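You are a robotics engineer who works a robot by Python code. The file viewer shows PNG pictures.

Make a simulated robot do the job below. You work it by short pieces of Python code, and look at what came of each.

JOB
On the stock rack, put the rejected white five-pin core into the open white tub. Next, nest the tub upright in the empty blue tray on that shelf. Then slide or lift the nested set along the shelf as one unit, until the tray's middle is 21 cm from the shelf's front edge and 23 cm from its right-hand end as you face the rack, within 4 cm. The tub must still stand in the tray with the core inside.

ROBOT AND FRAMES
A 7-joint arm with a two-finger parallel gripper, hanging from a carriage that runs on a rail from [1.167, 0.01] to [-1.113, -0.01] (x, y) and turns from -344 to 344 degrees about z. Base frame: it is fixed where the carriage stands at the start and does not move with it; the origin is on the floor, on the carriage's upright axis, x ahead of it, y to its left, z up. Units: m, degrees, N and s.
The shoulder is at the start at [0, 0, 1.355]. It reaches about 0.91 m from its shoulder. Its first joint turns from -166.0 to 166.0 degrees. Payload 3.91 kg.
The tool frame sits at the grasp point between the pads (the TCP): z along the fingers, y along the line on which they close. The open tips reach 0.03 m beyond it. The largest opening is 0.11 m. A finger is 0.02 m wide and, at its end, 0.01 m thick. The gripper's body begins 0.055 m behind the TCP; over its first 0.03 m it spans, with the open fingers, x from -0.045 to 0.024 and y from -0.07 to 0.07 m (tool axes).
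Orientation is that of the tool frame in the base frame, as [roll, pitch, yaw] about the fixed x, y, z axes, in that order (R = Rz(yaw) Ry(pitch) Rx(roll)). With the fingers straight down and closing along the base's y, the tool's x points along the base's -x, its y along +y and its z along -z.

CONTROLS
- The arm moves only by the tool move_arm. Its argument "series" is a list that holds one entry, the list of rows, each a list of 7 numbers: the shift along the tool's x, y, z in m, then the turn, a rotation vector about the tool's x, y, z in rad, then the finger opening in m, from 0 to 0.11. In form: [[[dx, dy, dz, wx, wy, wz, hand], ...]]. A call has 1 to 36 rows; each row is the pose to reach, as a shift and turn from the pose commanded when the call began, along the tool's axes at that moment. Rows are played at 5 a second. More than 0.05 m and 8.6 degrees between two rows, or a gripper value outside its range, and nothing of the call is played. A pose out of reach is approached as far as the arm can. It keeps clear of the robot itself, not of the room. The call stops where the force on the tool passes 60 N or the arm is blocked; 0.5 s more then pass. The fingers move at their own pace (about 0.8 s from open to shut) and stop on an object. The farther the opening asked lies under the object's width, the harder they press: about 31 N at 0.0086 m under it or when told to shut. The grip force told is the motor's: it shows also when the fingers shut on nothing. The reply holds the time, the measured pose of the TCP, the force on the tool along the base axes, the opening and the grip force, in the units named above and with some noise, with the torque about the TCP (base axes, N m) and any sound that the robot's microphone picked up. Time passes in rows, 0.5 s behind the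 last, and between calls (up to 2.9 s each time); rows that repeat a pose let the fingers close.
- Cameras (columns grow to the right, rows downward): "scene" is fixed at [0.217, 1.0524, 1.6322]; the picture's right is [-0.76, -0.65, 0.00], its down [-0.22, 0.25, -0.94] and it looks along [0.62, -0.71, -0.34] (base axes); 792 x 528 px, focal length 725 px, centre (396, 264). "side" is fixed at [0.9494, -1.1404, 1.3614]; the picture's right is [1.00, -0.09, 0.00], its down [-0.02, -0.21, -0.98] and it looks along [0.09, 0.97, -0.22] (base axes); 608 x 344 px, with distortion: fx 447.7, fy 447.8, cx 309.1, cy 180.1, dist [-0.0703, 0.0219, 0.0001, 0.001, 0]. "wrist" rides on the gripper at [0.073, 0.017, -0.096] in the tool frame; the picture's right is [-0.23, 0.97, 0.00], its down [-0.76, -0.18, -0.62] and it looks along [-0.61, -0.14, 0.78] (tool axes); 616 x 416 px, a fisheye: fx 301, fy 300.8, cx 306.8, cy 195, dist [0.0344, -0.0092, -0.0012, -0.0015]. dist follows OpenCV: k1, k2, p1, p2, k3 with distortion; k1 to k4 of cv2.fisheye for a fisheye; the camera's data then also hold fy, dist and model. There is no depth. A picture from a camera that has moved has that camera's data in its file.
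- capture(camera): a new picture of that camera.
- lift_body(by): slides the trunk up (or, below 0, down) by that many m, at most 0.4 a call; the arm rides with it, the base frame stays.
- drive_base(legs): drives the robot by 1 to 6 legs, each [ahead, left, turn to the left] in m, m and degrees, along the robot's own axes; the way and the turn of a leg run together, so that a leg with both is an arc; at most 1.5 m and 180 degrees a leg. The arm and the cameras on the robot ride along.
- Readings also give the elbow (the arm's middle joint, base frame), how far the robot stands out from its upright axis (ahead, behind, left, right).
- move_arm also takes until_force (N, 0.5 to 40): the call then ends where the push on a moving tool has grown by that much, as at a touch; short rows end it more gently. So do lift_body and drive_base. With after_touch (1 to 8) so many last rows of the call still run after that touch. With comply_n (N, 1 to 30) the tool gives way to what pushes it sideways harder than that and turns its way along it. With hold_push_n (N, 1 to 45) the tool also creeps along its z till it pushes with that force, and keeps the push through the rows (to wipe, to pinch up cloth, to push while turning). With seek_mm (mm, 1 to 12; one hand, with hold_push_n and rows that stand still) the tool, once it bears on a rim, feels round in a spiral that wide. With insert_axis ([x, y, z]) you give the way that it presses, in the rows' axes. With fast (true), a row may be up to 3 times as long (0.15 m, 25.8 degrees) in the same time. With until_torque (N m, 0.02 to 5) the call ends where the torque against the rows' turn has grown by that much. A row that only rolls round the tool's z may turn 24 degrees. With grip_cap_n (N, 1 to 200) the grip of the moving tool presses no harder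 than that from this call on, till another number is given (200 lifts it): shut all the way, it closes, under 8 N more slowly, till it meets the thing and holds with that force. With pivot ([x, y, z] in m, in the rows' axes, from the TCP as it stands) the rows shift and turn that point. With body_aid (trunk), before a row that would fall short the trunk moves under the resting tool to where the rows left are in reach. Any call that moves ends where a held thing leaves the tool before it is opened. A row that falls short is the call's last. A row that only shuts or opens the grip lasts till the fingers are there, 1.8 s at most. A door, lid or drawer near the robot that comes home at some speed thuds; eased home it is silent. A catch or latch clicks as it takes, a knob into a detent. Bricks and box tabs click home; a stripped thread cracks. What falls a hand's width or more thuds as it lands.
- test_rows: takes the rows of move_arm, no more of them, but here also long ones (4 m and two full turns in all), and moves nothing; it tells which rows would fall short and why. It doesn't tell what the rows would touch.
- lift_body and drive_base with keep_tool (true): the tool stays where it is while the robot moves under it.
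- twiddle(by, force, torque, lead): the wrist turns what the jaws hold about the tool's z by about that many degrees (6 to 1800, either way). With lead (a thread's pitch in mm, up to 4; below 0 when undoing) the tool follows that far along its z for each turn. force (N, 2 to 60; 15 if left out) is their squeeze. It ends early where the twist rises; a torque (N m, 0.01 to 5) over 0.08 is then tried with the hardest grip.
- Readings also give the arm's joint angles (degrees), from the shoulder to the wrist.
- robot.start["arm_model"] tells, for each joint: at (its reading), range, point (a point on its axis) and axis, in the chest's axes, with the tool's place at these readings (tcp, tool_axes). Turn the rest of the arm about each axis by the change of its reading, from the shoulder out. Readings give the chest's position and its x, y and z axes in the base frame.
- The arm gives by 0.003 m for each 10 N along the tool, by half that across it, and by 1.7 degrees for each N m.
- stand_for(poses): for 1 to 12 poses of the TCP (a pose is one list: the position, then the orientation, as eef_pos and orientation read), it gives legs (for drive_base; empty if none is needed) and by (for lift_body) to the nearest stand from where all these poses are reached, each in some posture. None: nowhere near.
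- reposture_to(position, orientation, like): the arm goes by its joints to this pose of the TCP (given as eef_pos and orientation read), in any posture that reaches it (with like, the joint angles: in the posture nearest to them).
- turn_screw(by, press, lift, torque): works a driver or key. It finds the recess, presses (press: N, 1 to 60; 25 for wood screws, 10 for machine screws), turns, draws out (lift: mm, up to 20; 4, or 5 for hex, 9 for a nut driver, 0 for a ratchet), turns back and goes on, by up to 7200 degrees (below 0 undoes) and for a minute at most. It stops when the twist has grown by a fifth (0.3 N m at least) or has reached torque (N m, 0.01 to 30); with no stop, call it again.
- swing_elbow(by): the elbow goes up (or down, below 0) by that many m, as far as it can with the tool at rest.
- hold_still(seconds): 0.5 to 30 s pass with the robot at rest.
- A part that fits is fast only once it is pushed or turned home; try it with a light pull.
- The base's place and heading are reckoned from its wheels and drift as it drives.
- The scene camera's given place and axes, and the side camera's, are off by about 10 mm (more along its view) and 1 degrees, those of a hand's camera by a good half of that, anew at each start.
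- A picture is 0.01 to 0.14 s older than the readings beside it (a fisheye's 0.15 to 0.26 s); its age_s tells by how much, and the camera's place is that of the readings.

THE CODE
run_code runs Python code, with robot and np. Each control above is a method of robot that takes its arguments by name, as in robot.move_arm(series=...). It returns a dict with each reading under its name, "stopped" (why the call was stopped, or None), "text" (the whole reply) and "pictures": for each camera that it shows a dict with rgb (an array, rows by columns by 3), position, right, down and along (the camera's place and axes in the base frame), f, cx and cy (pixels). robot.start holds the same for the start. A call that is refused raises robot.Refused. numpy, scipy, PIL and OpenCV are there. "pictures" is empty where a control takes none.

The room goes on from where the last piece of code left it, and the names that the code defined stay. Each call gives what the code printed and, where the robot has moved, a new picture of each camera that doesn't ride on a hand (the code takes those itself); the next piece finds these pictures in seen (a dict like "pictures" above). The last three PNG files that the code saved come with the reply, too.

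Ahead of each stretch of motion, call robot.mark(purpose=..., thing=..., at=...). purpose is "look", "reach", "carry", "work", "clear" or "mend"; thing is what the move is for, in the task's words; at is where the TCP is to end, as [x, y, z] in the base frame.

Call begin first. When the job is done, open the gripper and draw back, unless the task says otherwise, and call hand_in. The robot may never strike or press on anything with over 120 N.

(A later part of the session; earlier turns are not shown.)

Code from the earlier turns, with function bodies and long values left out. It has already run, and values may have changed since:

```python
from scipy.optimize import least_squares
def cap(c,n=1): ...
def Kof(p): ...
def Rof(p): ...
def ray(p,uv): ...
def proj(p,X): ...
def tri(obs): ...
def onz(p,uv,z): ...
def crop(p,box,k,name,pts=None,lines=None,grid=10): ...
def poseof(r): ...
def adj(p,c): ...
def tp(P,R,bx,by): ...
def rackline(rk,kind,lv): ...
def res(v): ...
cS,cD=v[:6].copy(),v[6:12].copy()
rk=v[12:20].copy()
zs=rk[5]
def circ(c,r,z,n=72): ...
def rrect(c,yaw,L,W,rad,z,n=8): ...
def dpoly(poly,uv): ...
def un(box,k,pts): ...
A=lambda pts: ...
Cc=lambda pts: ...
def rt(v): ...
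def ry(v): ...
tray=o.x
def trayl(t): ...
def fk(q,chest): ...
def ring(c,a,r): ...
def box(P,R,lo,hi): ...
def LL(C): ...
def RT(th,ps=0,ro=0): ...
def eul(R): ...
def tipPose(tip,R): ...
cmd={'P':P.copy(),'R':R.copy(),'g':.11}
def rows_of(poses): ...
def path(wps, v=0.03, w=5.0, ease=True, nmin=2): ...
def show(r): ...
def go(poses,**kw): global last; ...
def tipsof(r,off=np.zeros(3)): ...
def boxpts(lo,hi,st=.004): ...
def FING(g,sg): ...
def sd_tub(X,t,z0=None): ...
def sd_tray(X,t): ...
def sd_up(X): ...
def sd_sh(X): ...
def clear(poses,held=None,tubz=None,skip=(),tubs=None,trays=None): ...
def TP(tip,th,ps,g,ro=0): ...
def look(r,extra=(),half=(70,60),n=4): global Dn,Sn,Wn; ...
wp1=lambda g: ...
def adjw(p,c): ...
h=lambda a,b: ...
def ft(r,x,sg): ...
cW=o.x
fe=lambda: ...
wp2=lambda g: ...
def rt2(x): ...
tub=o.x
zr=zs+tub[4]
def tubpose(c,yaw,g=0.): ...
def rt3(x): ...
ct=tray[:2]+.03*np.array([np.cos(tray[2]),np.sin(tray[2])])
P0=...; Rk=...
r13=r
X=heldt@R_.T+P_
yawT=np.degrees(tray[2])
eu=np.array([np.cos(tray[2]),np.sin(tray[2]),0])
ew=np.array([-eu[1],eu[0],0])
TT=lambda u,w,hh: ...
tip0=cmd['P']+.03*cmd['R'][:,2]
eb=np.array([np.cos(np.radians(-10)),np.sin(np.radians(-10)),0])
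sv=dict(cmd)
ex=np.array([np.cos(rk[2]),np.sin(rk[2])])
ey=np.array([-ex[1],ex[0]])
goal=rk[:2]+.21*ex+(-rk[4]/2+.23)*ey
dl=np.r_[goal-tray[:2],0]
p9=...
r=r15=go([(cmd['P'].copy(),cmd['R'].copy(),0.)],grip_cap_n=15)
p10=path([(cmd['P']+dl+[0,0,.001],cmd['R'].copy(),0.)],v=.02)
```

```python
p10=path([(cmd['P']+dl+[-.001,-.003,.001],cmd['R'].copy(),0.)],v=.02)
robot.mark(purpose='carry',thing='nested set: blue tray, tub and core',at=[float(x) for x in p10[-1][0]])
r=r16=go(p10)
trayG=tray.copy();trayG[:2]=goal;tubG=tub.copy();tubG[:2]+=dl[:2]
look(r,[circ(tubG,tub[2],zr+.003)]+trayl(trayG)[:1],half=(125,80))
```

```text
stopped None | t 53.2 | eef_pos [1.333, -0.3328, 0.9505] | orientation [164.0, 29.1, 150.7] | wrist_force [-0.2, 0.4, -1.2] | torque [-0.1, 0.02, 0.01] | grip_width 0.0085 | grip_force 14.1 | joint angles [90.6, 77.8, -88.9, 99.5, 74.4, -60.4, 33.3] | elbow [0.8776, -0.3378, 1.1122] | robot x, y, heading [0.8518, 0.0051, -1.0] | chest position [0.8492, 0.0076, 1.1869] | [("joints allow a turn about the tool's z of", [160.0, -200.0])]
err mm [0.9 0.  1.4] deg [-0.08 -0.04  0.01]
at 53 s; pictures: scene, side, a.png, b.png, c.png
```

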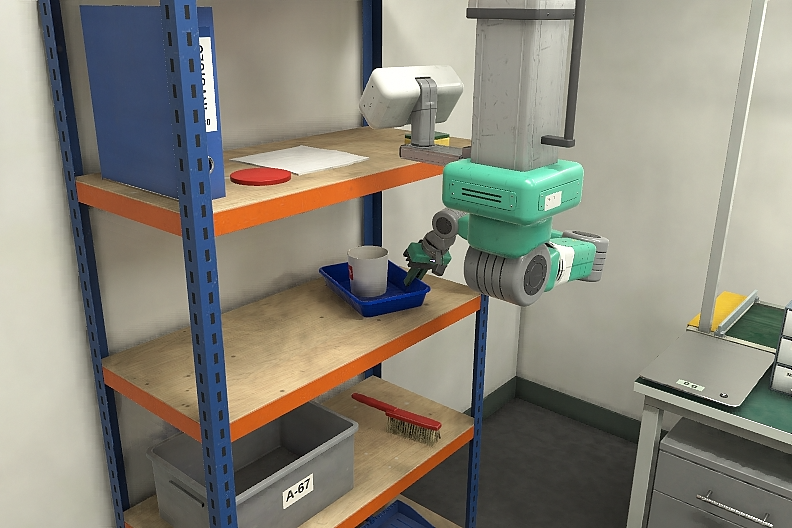

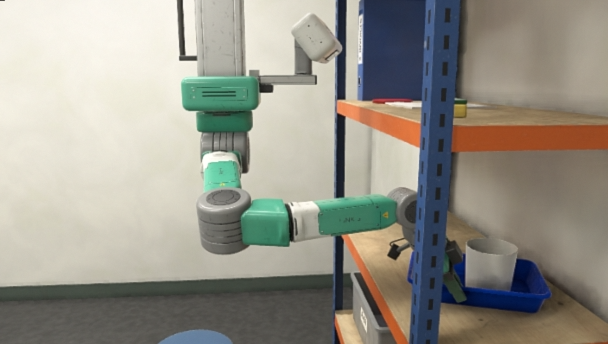

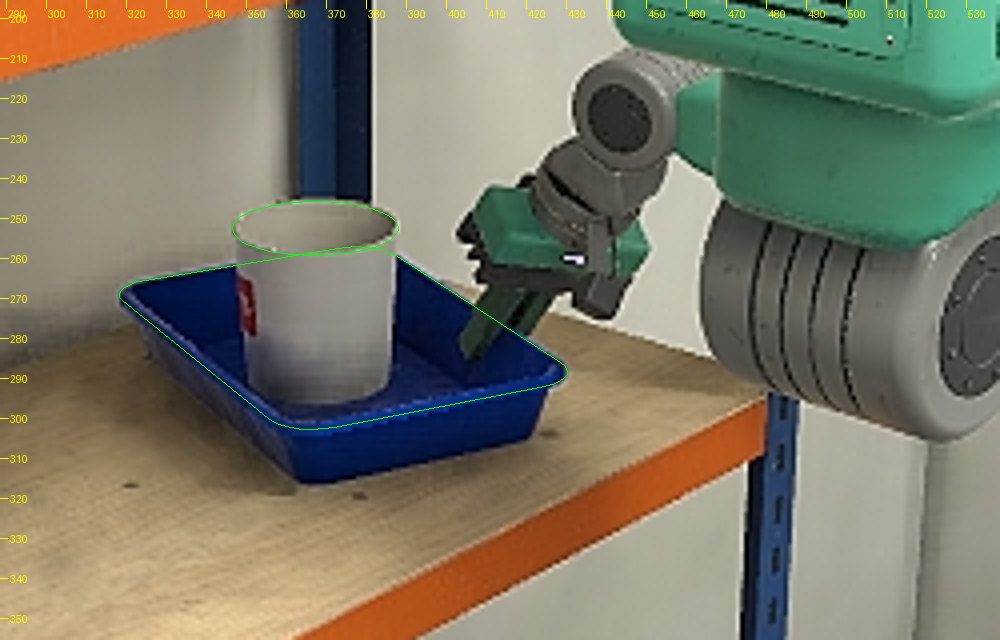

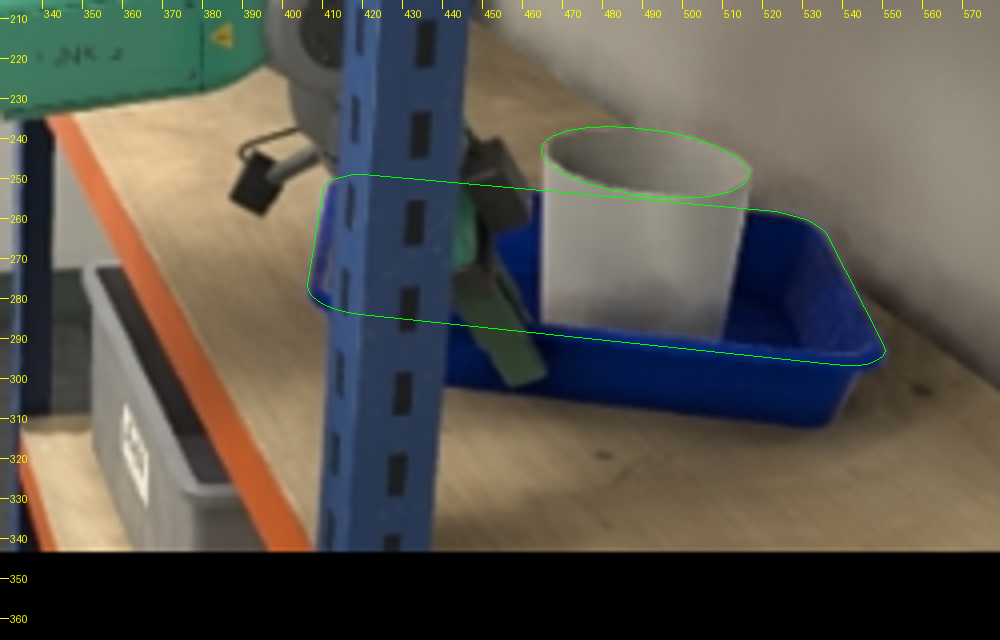

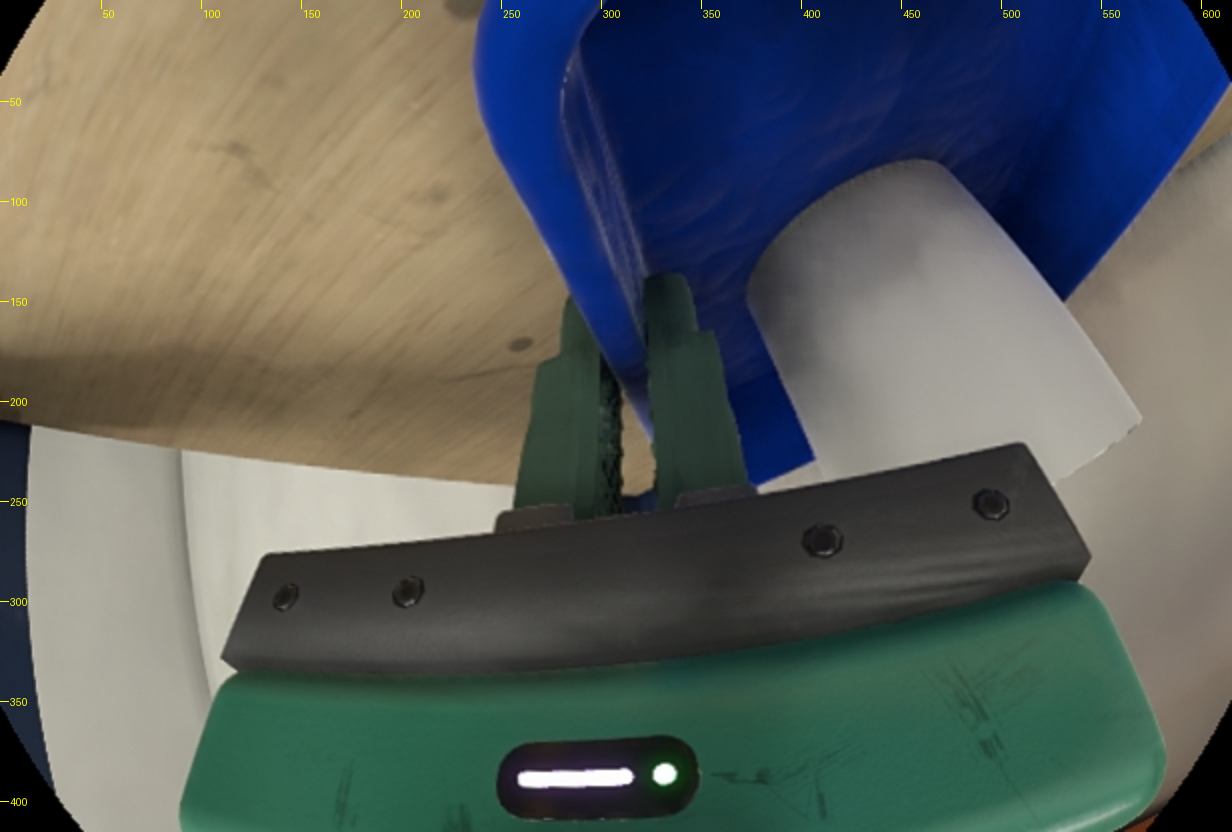

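```python
tray[:2]=goal;tub[:2]=tubG[:2]
Pd=cmd['P']-[0,0,.003];Rd=cmd['R'].copy();sv=dict(cmd);cmd.update(P=Pd,g=.044)
p11=path([TP(TT(-.055,-.104,.07),30,yawT,.044,14),TP([1.27,-.305,zs+.092],31,-16,.06,9),TP([1.165,-.265,zs+.10],30,-10,.09,0)],v=.025)
clear(p11,tubz=zs+.003);cmd.update(sv)
rowsq=[(Pd,Rd,0.),(Pd,Rd,.044)]+p11
tx_=robot.test_rows(series=[rows_of(rowsq)])['text'];print(tx_)
if tx_.startswith('every'):
    robot.mark(purpose='clear',thing='nested set: blue tray, tub and core',at=[float(x) for x in p11[-1][0]])
    r=r17=go(rowsq)
SF=adj(cap('scene',6),cS);DF=adj(cap('side',6),cD);WF=adjw(cap('wrist',3),cW)
crop(SF,(300,230,500,340),7,'a.png');crop(DF,(390,220,590,344),7,'b.png');crop(WF,(0,0,616,416),2,'c.png',grid=50,lines=[proj(WF,l) for l in trayl(tray)[:1]+[fe()]])
```

```text
0 [ 1.329 -0.333  0.955] 33 reach 0.507 tub:f+ 35 tray:f+ 13 up:wr 81 shelf:f- 19 wall:f+ 251
1 [ 1.322 -0.333  0.971] 33 reach 0.501 tub:f+ 40 tray:f+ 15 up:wr 65 shelf:f- 35 wall:f+ 258
2 [ 1.31  -0.333  0.989] 33 reach 0.491 tub:f+ 50 tray:f- 19 up:wr 47 shelf:f- 53 wall:f+ 270
3 [ 1.295 -0.33   1.   ] 33 reach 0.477 tub:f+ 62 tray:f- 28 up:wr 37 shelf:f- 65 wall:f+ 285
4 [ 1.276 -0.318  1.009] 32 reach 0.455 tub:f+ 76 tray:f- 34 up:wr 33 shelf:f- 74 wall:f+ 304
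5 [ 1.256 -0.306  1.015] 32 reach 0.430 tub:f+ 94 tray:f- 39 up:wr 37 shelf:f- 80 wall:f+ 324
6 [ 1.236 -0.296  1.018] 32 reach 0.409 tub:f+ 114 tray:f+ 43 up:wr 47 shelf:f- 84 wall:f+ 344
7 [ 1.216 -0.287  1.02 ] 31 reach 0.387 tub:f+ 135 tray:f+ 50 up:wr 60 shelf:f- 87 wall:f+ 365
8 [ 1.195 -0.279  1.022] 31 reach 0.366 tub:f+ 158 tray:f+ 63 up:wr 75 shelf:f- 91 wall:f+ 386
9 [ 1.174 -0.27   1.023] 31 reach 0.345 tub:f+ 181 tray:f+ 77 up:wr 92 shelf:f+ 96 wall:f+ 408
10 [ 1.158 -0.265  1.024] 30 reach 0.330 tub:f+ 198 tray:f+ 90 up:wr 105 shelf:f+ 98 wall:f+ 424
11 [ 1.15  -0.262  1.024] 30 reach 0.322 tub:f+ 207 tray:f+ 97 up:wr 111 shelf:f+ 100 wall:f+ 432
every row is in reach
stopped None | t 56.9 | eef_pos [1.1507, -0.2607, 1.0214] | orientation [-179.9, 30.0, 170.0] | wrist_force [-0.2, -0.1, 0.9] | torque [-0.01, 0.01, 0.0] | grip_width 0.0907 | grip_force 0.1 | joint angles [116.8, 87.6, -85.9, 138.0, 75.9, -68.7, 32.2] | elbow [0.716, -0.3214, 1.1733] | robot x, y, heading [0.8518, 0.0051, -1.0] | chest position [0.85, 0.0079, 1.1831] | [("joints allow a turn about the tool's z of", [160.0, -210.0])]
err mm [ 0.5  1.7 -2.5] deg [-0.09  0.02 -0.05]
at 57 s; pictures: scene, side, a.png, b.png, c.png
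```

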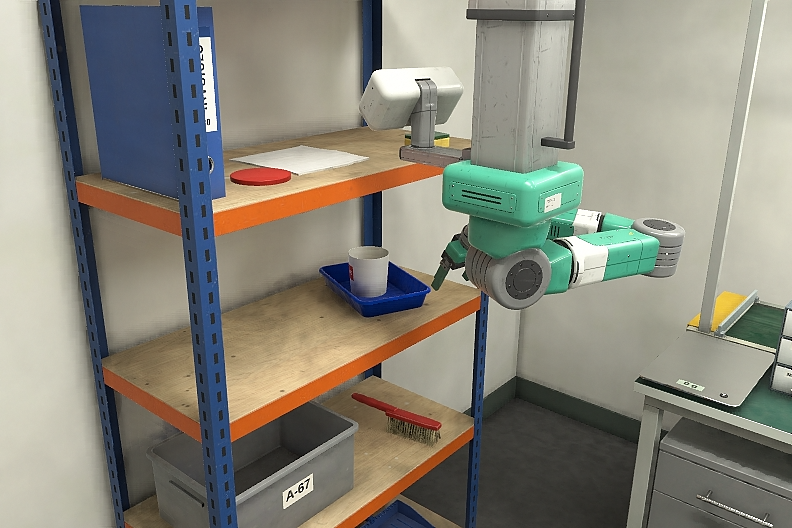

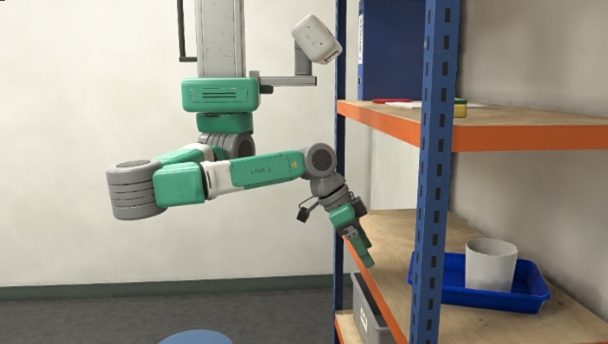

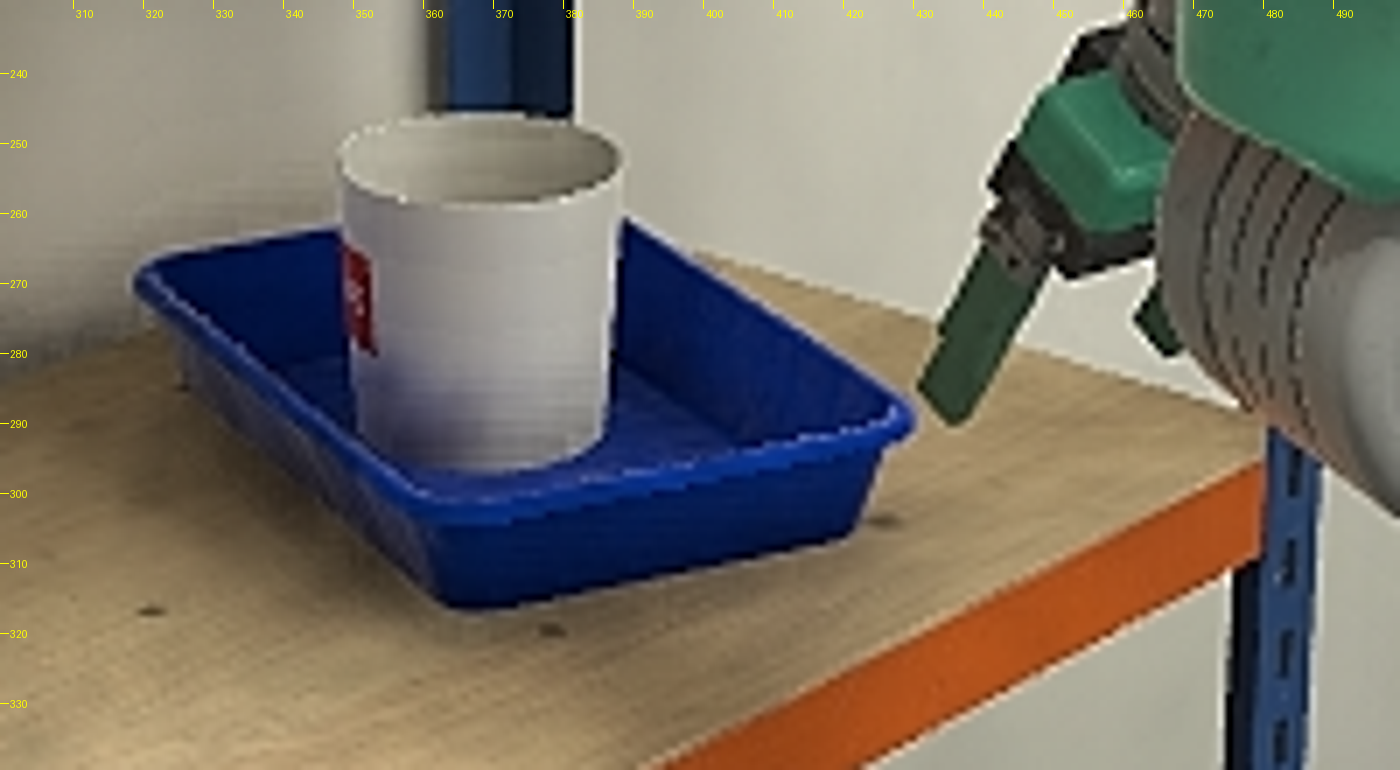

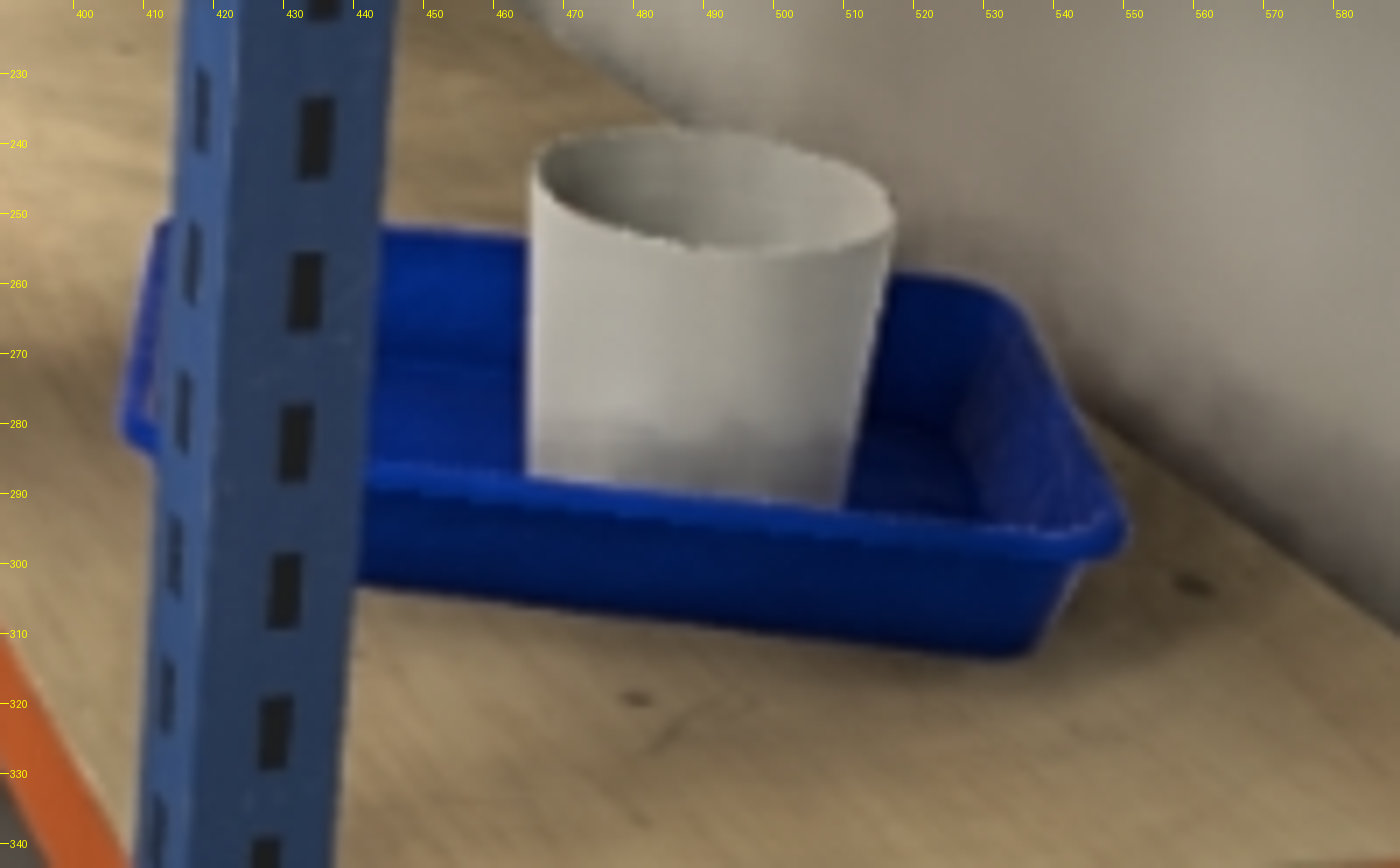

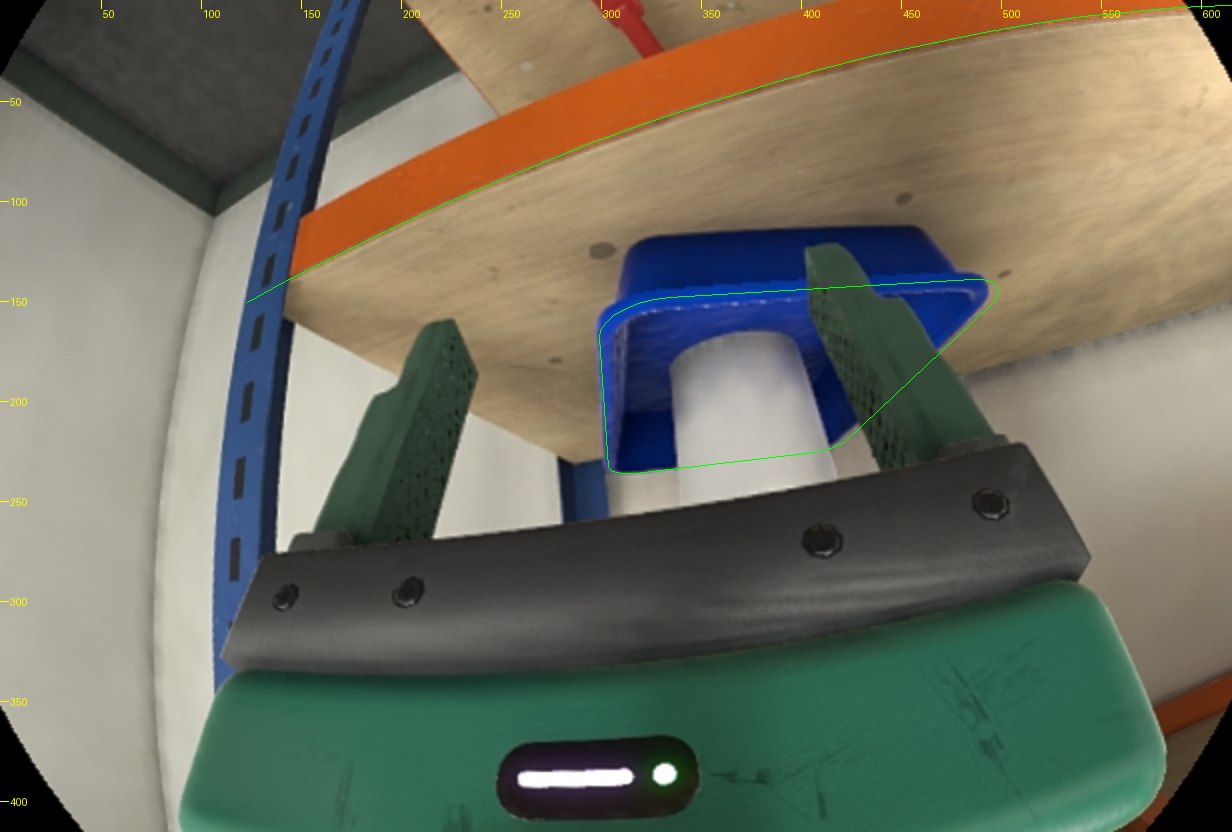

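```python
def rf(x):
    t=tray.copy();t[:3]=x;top,bot=trayl(t)
    return np.r_[dpoly(proj(SF,top),un((300,230),7,[(133,283),(200,248),(330,229),(630,220),(780,315),(916,418),(700,478)])),dpoly(proj(SF,bot),un((300,230),7,[(520,604),(830,542)])),
    dpoly(proj(DF,top),un((390,220),7,[(122,420),(150,245),(450,231),(930,273),(1060,370),(1129,525)])),dpoly(proj(DF,bot),un((390,220),7,[(370,588),(700,626),(980,658)]))]
o=least_squares(rf,tray[:3],x_scale=.01);d=o.x[:2]-rk[:2]
print(o.x.round(4),o.fun.round(1),'from front %.3f, from right end %.3f'%(d@ex,d@ey+rk[4]/2))
```

```text
[ 1.4103 -0.2576 -0.3743] [ 0.5  0.  -0.3 -0.5 -0.2  0.   0.9 -0.3 -0.1  0.4 -0.5 -0.2 -0.   0.2
 -0.1  0.4  0.4  0.3] from front 0.210, from right end 0.228
at 57 s; pictures: none, as the robot has not moved
```

Request:
hand_in()

```text
Handed in.
```

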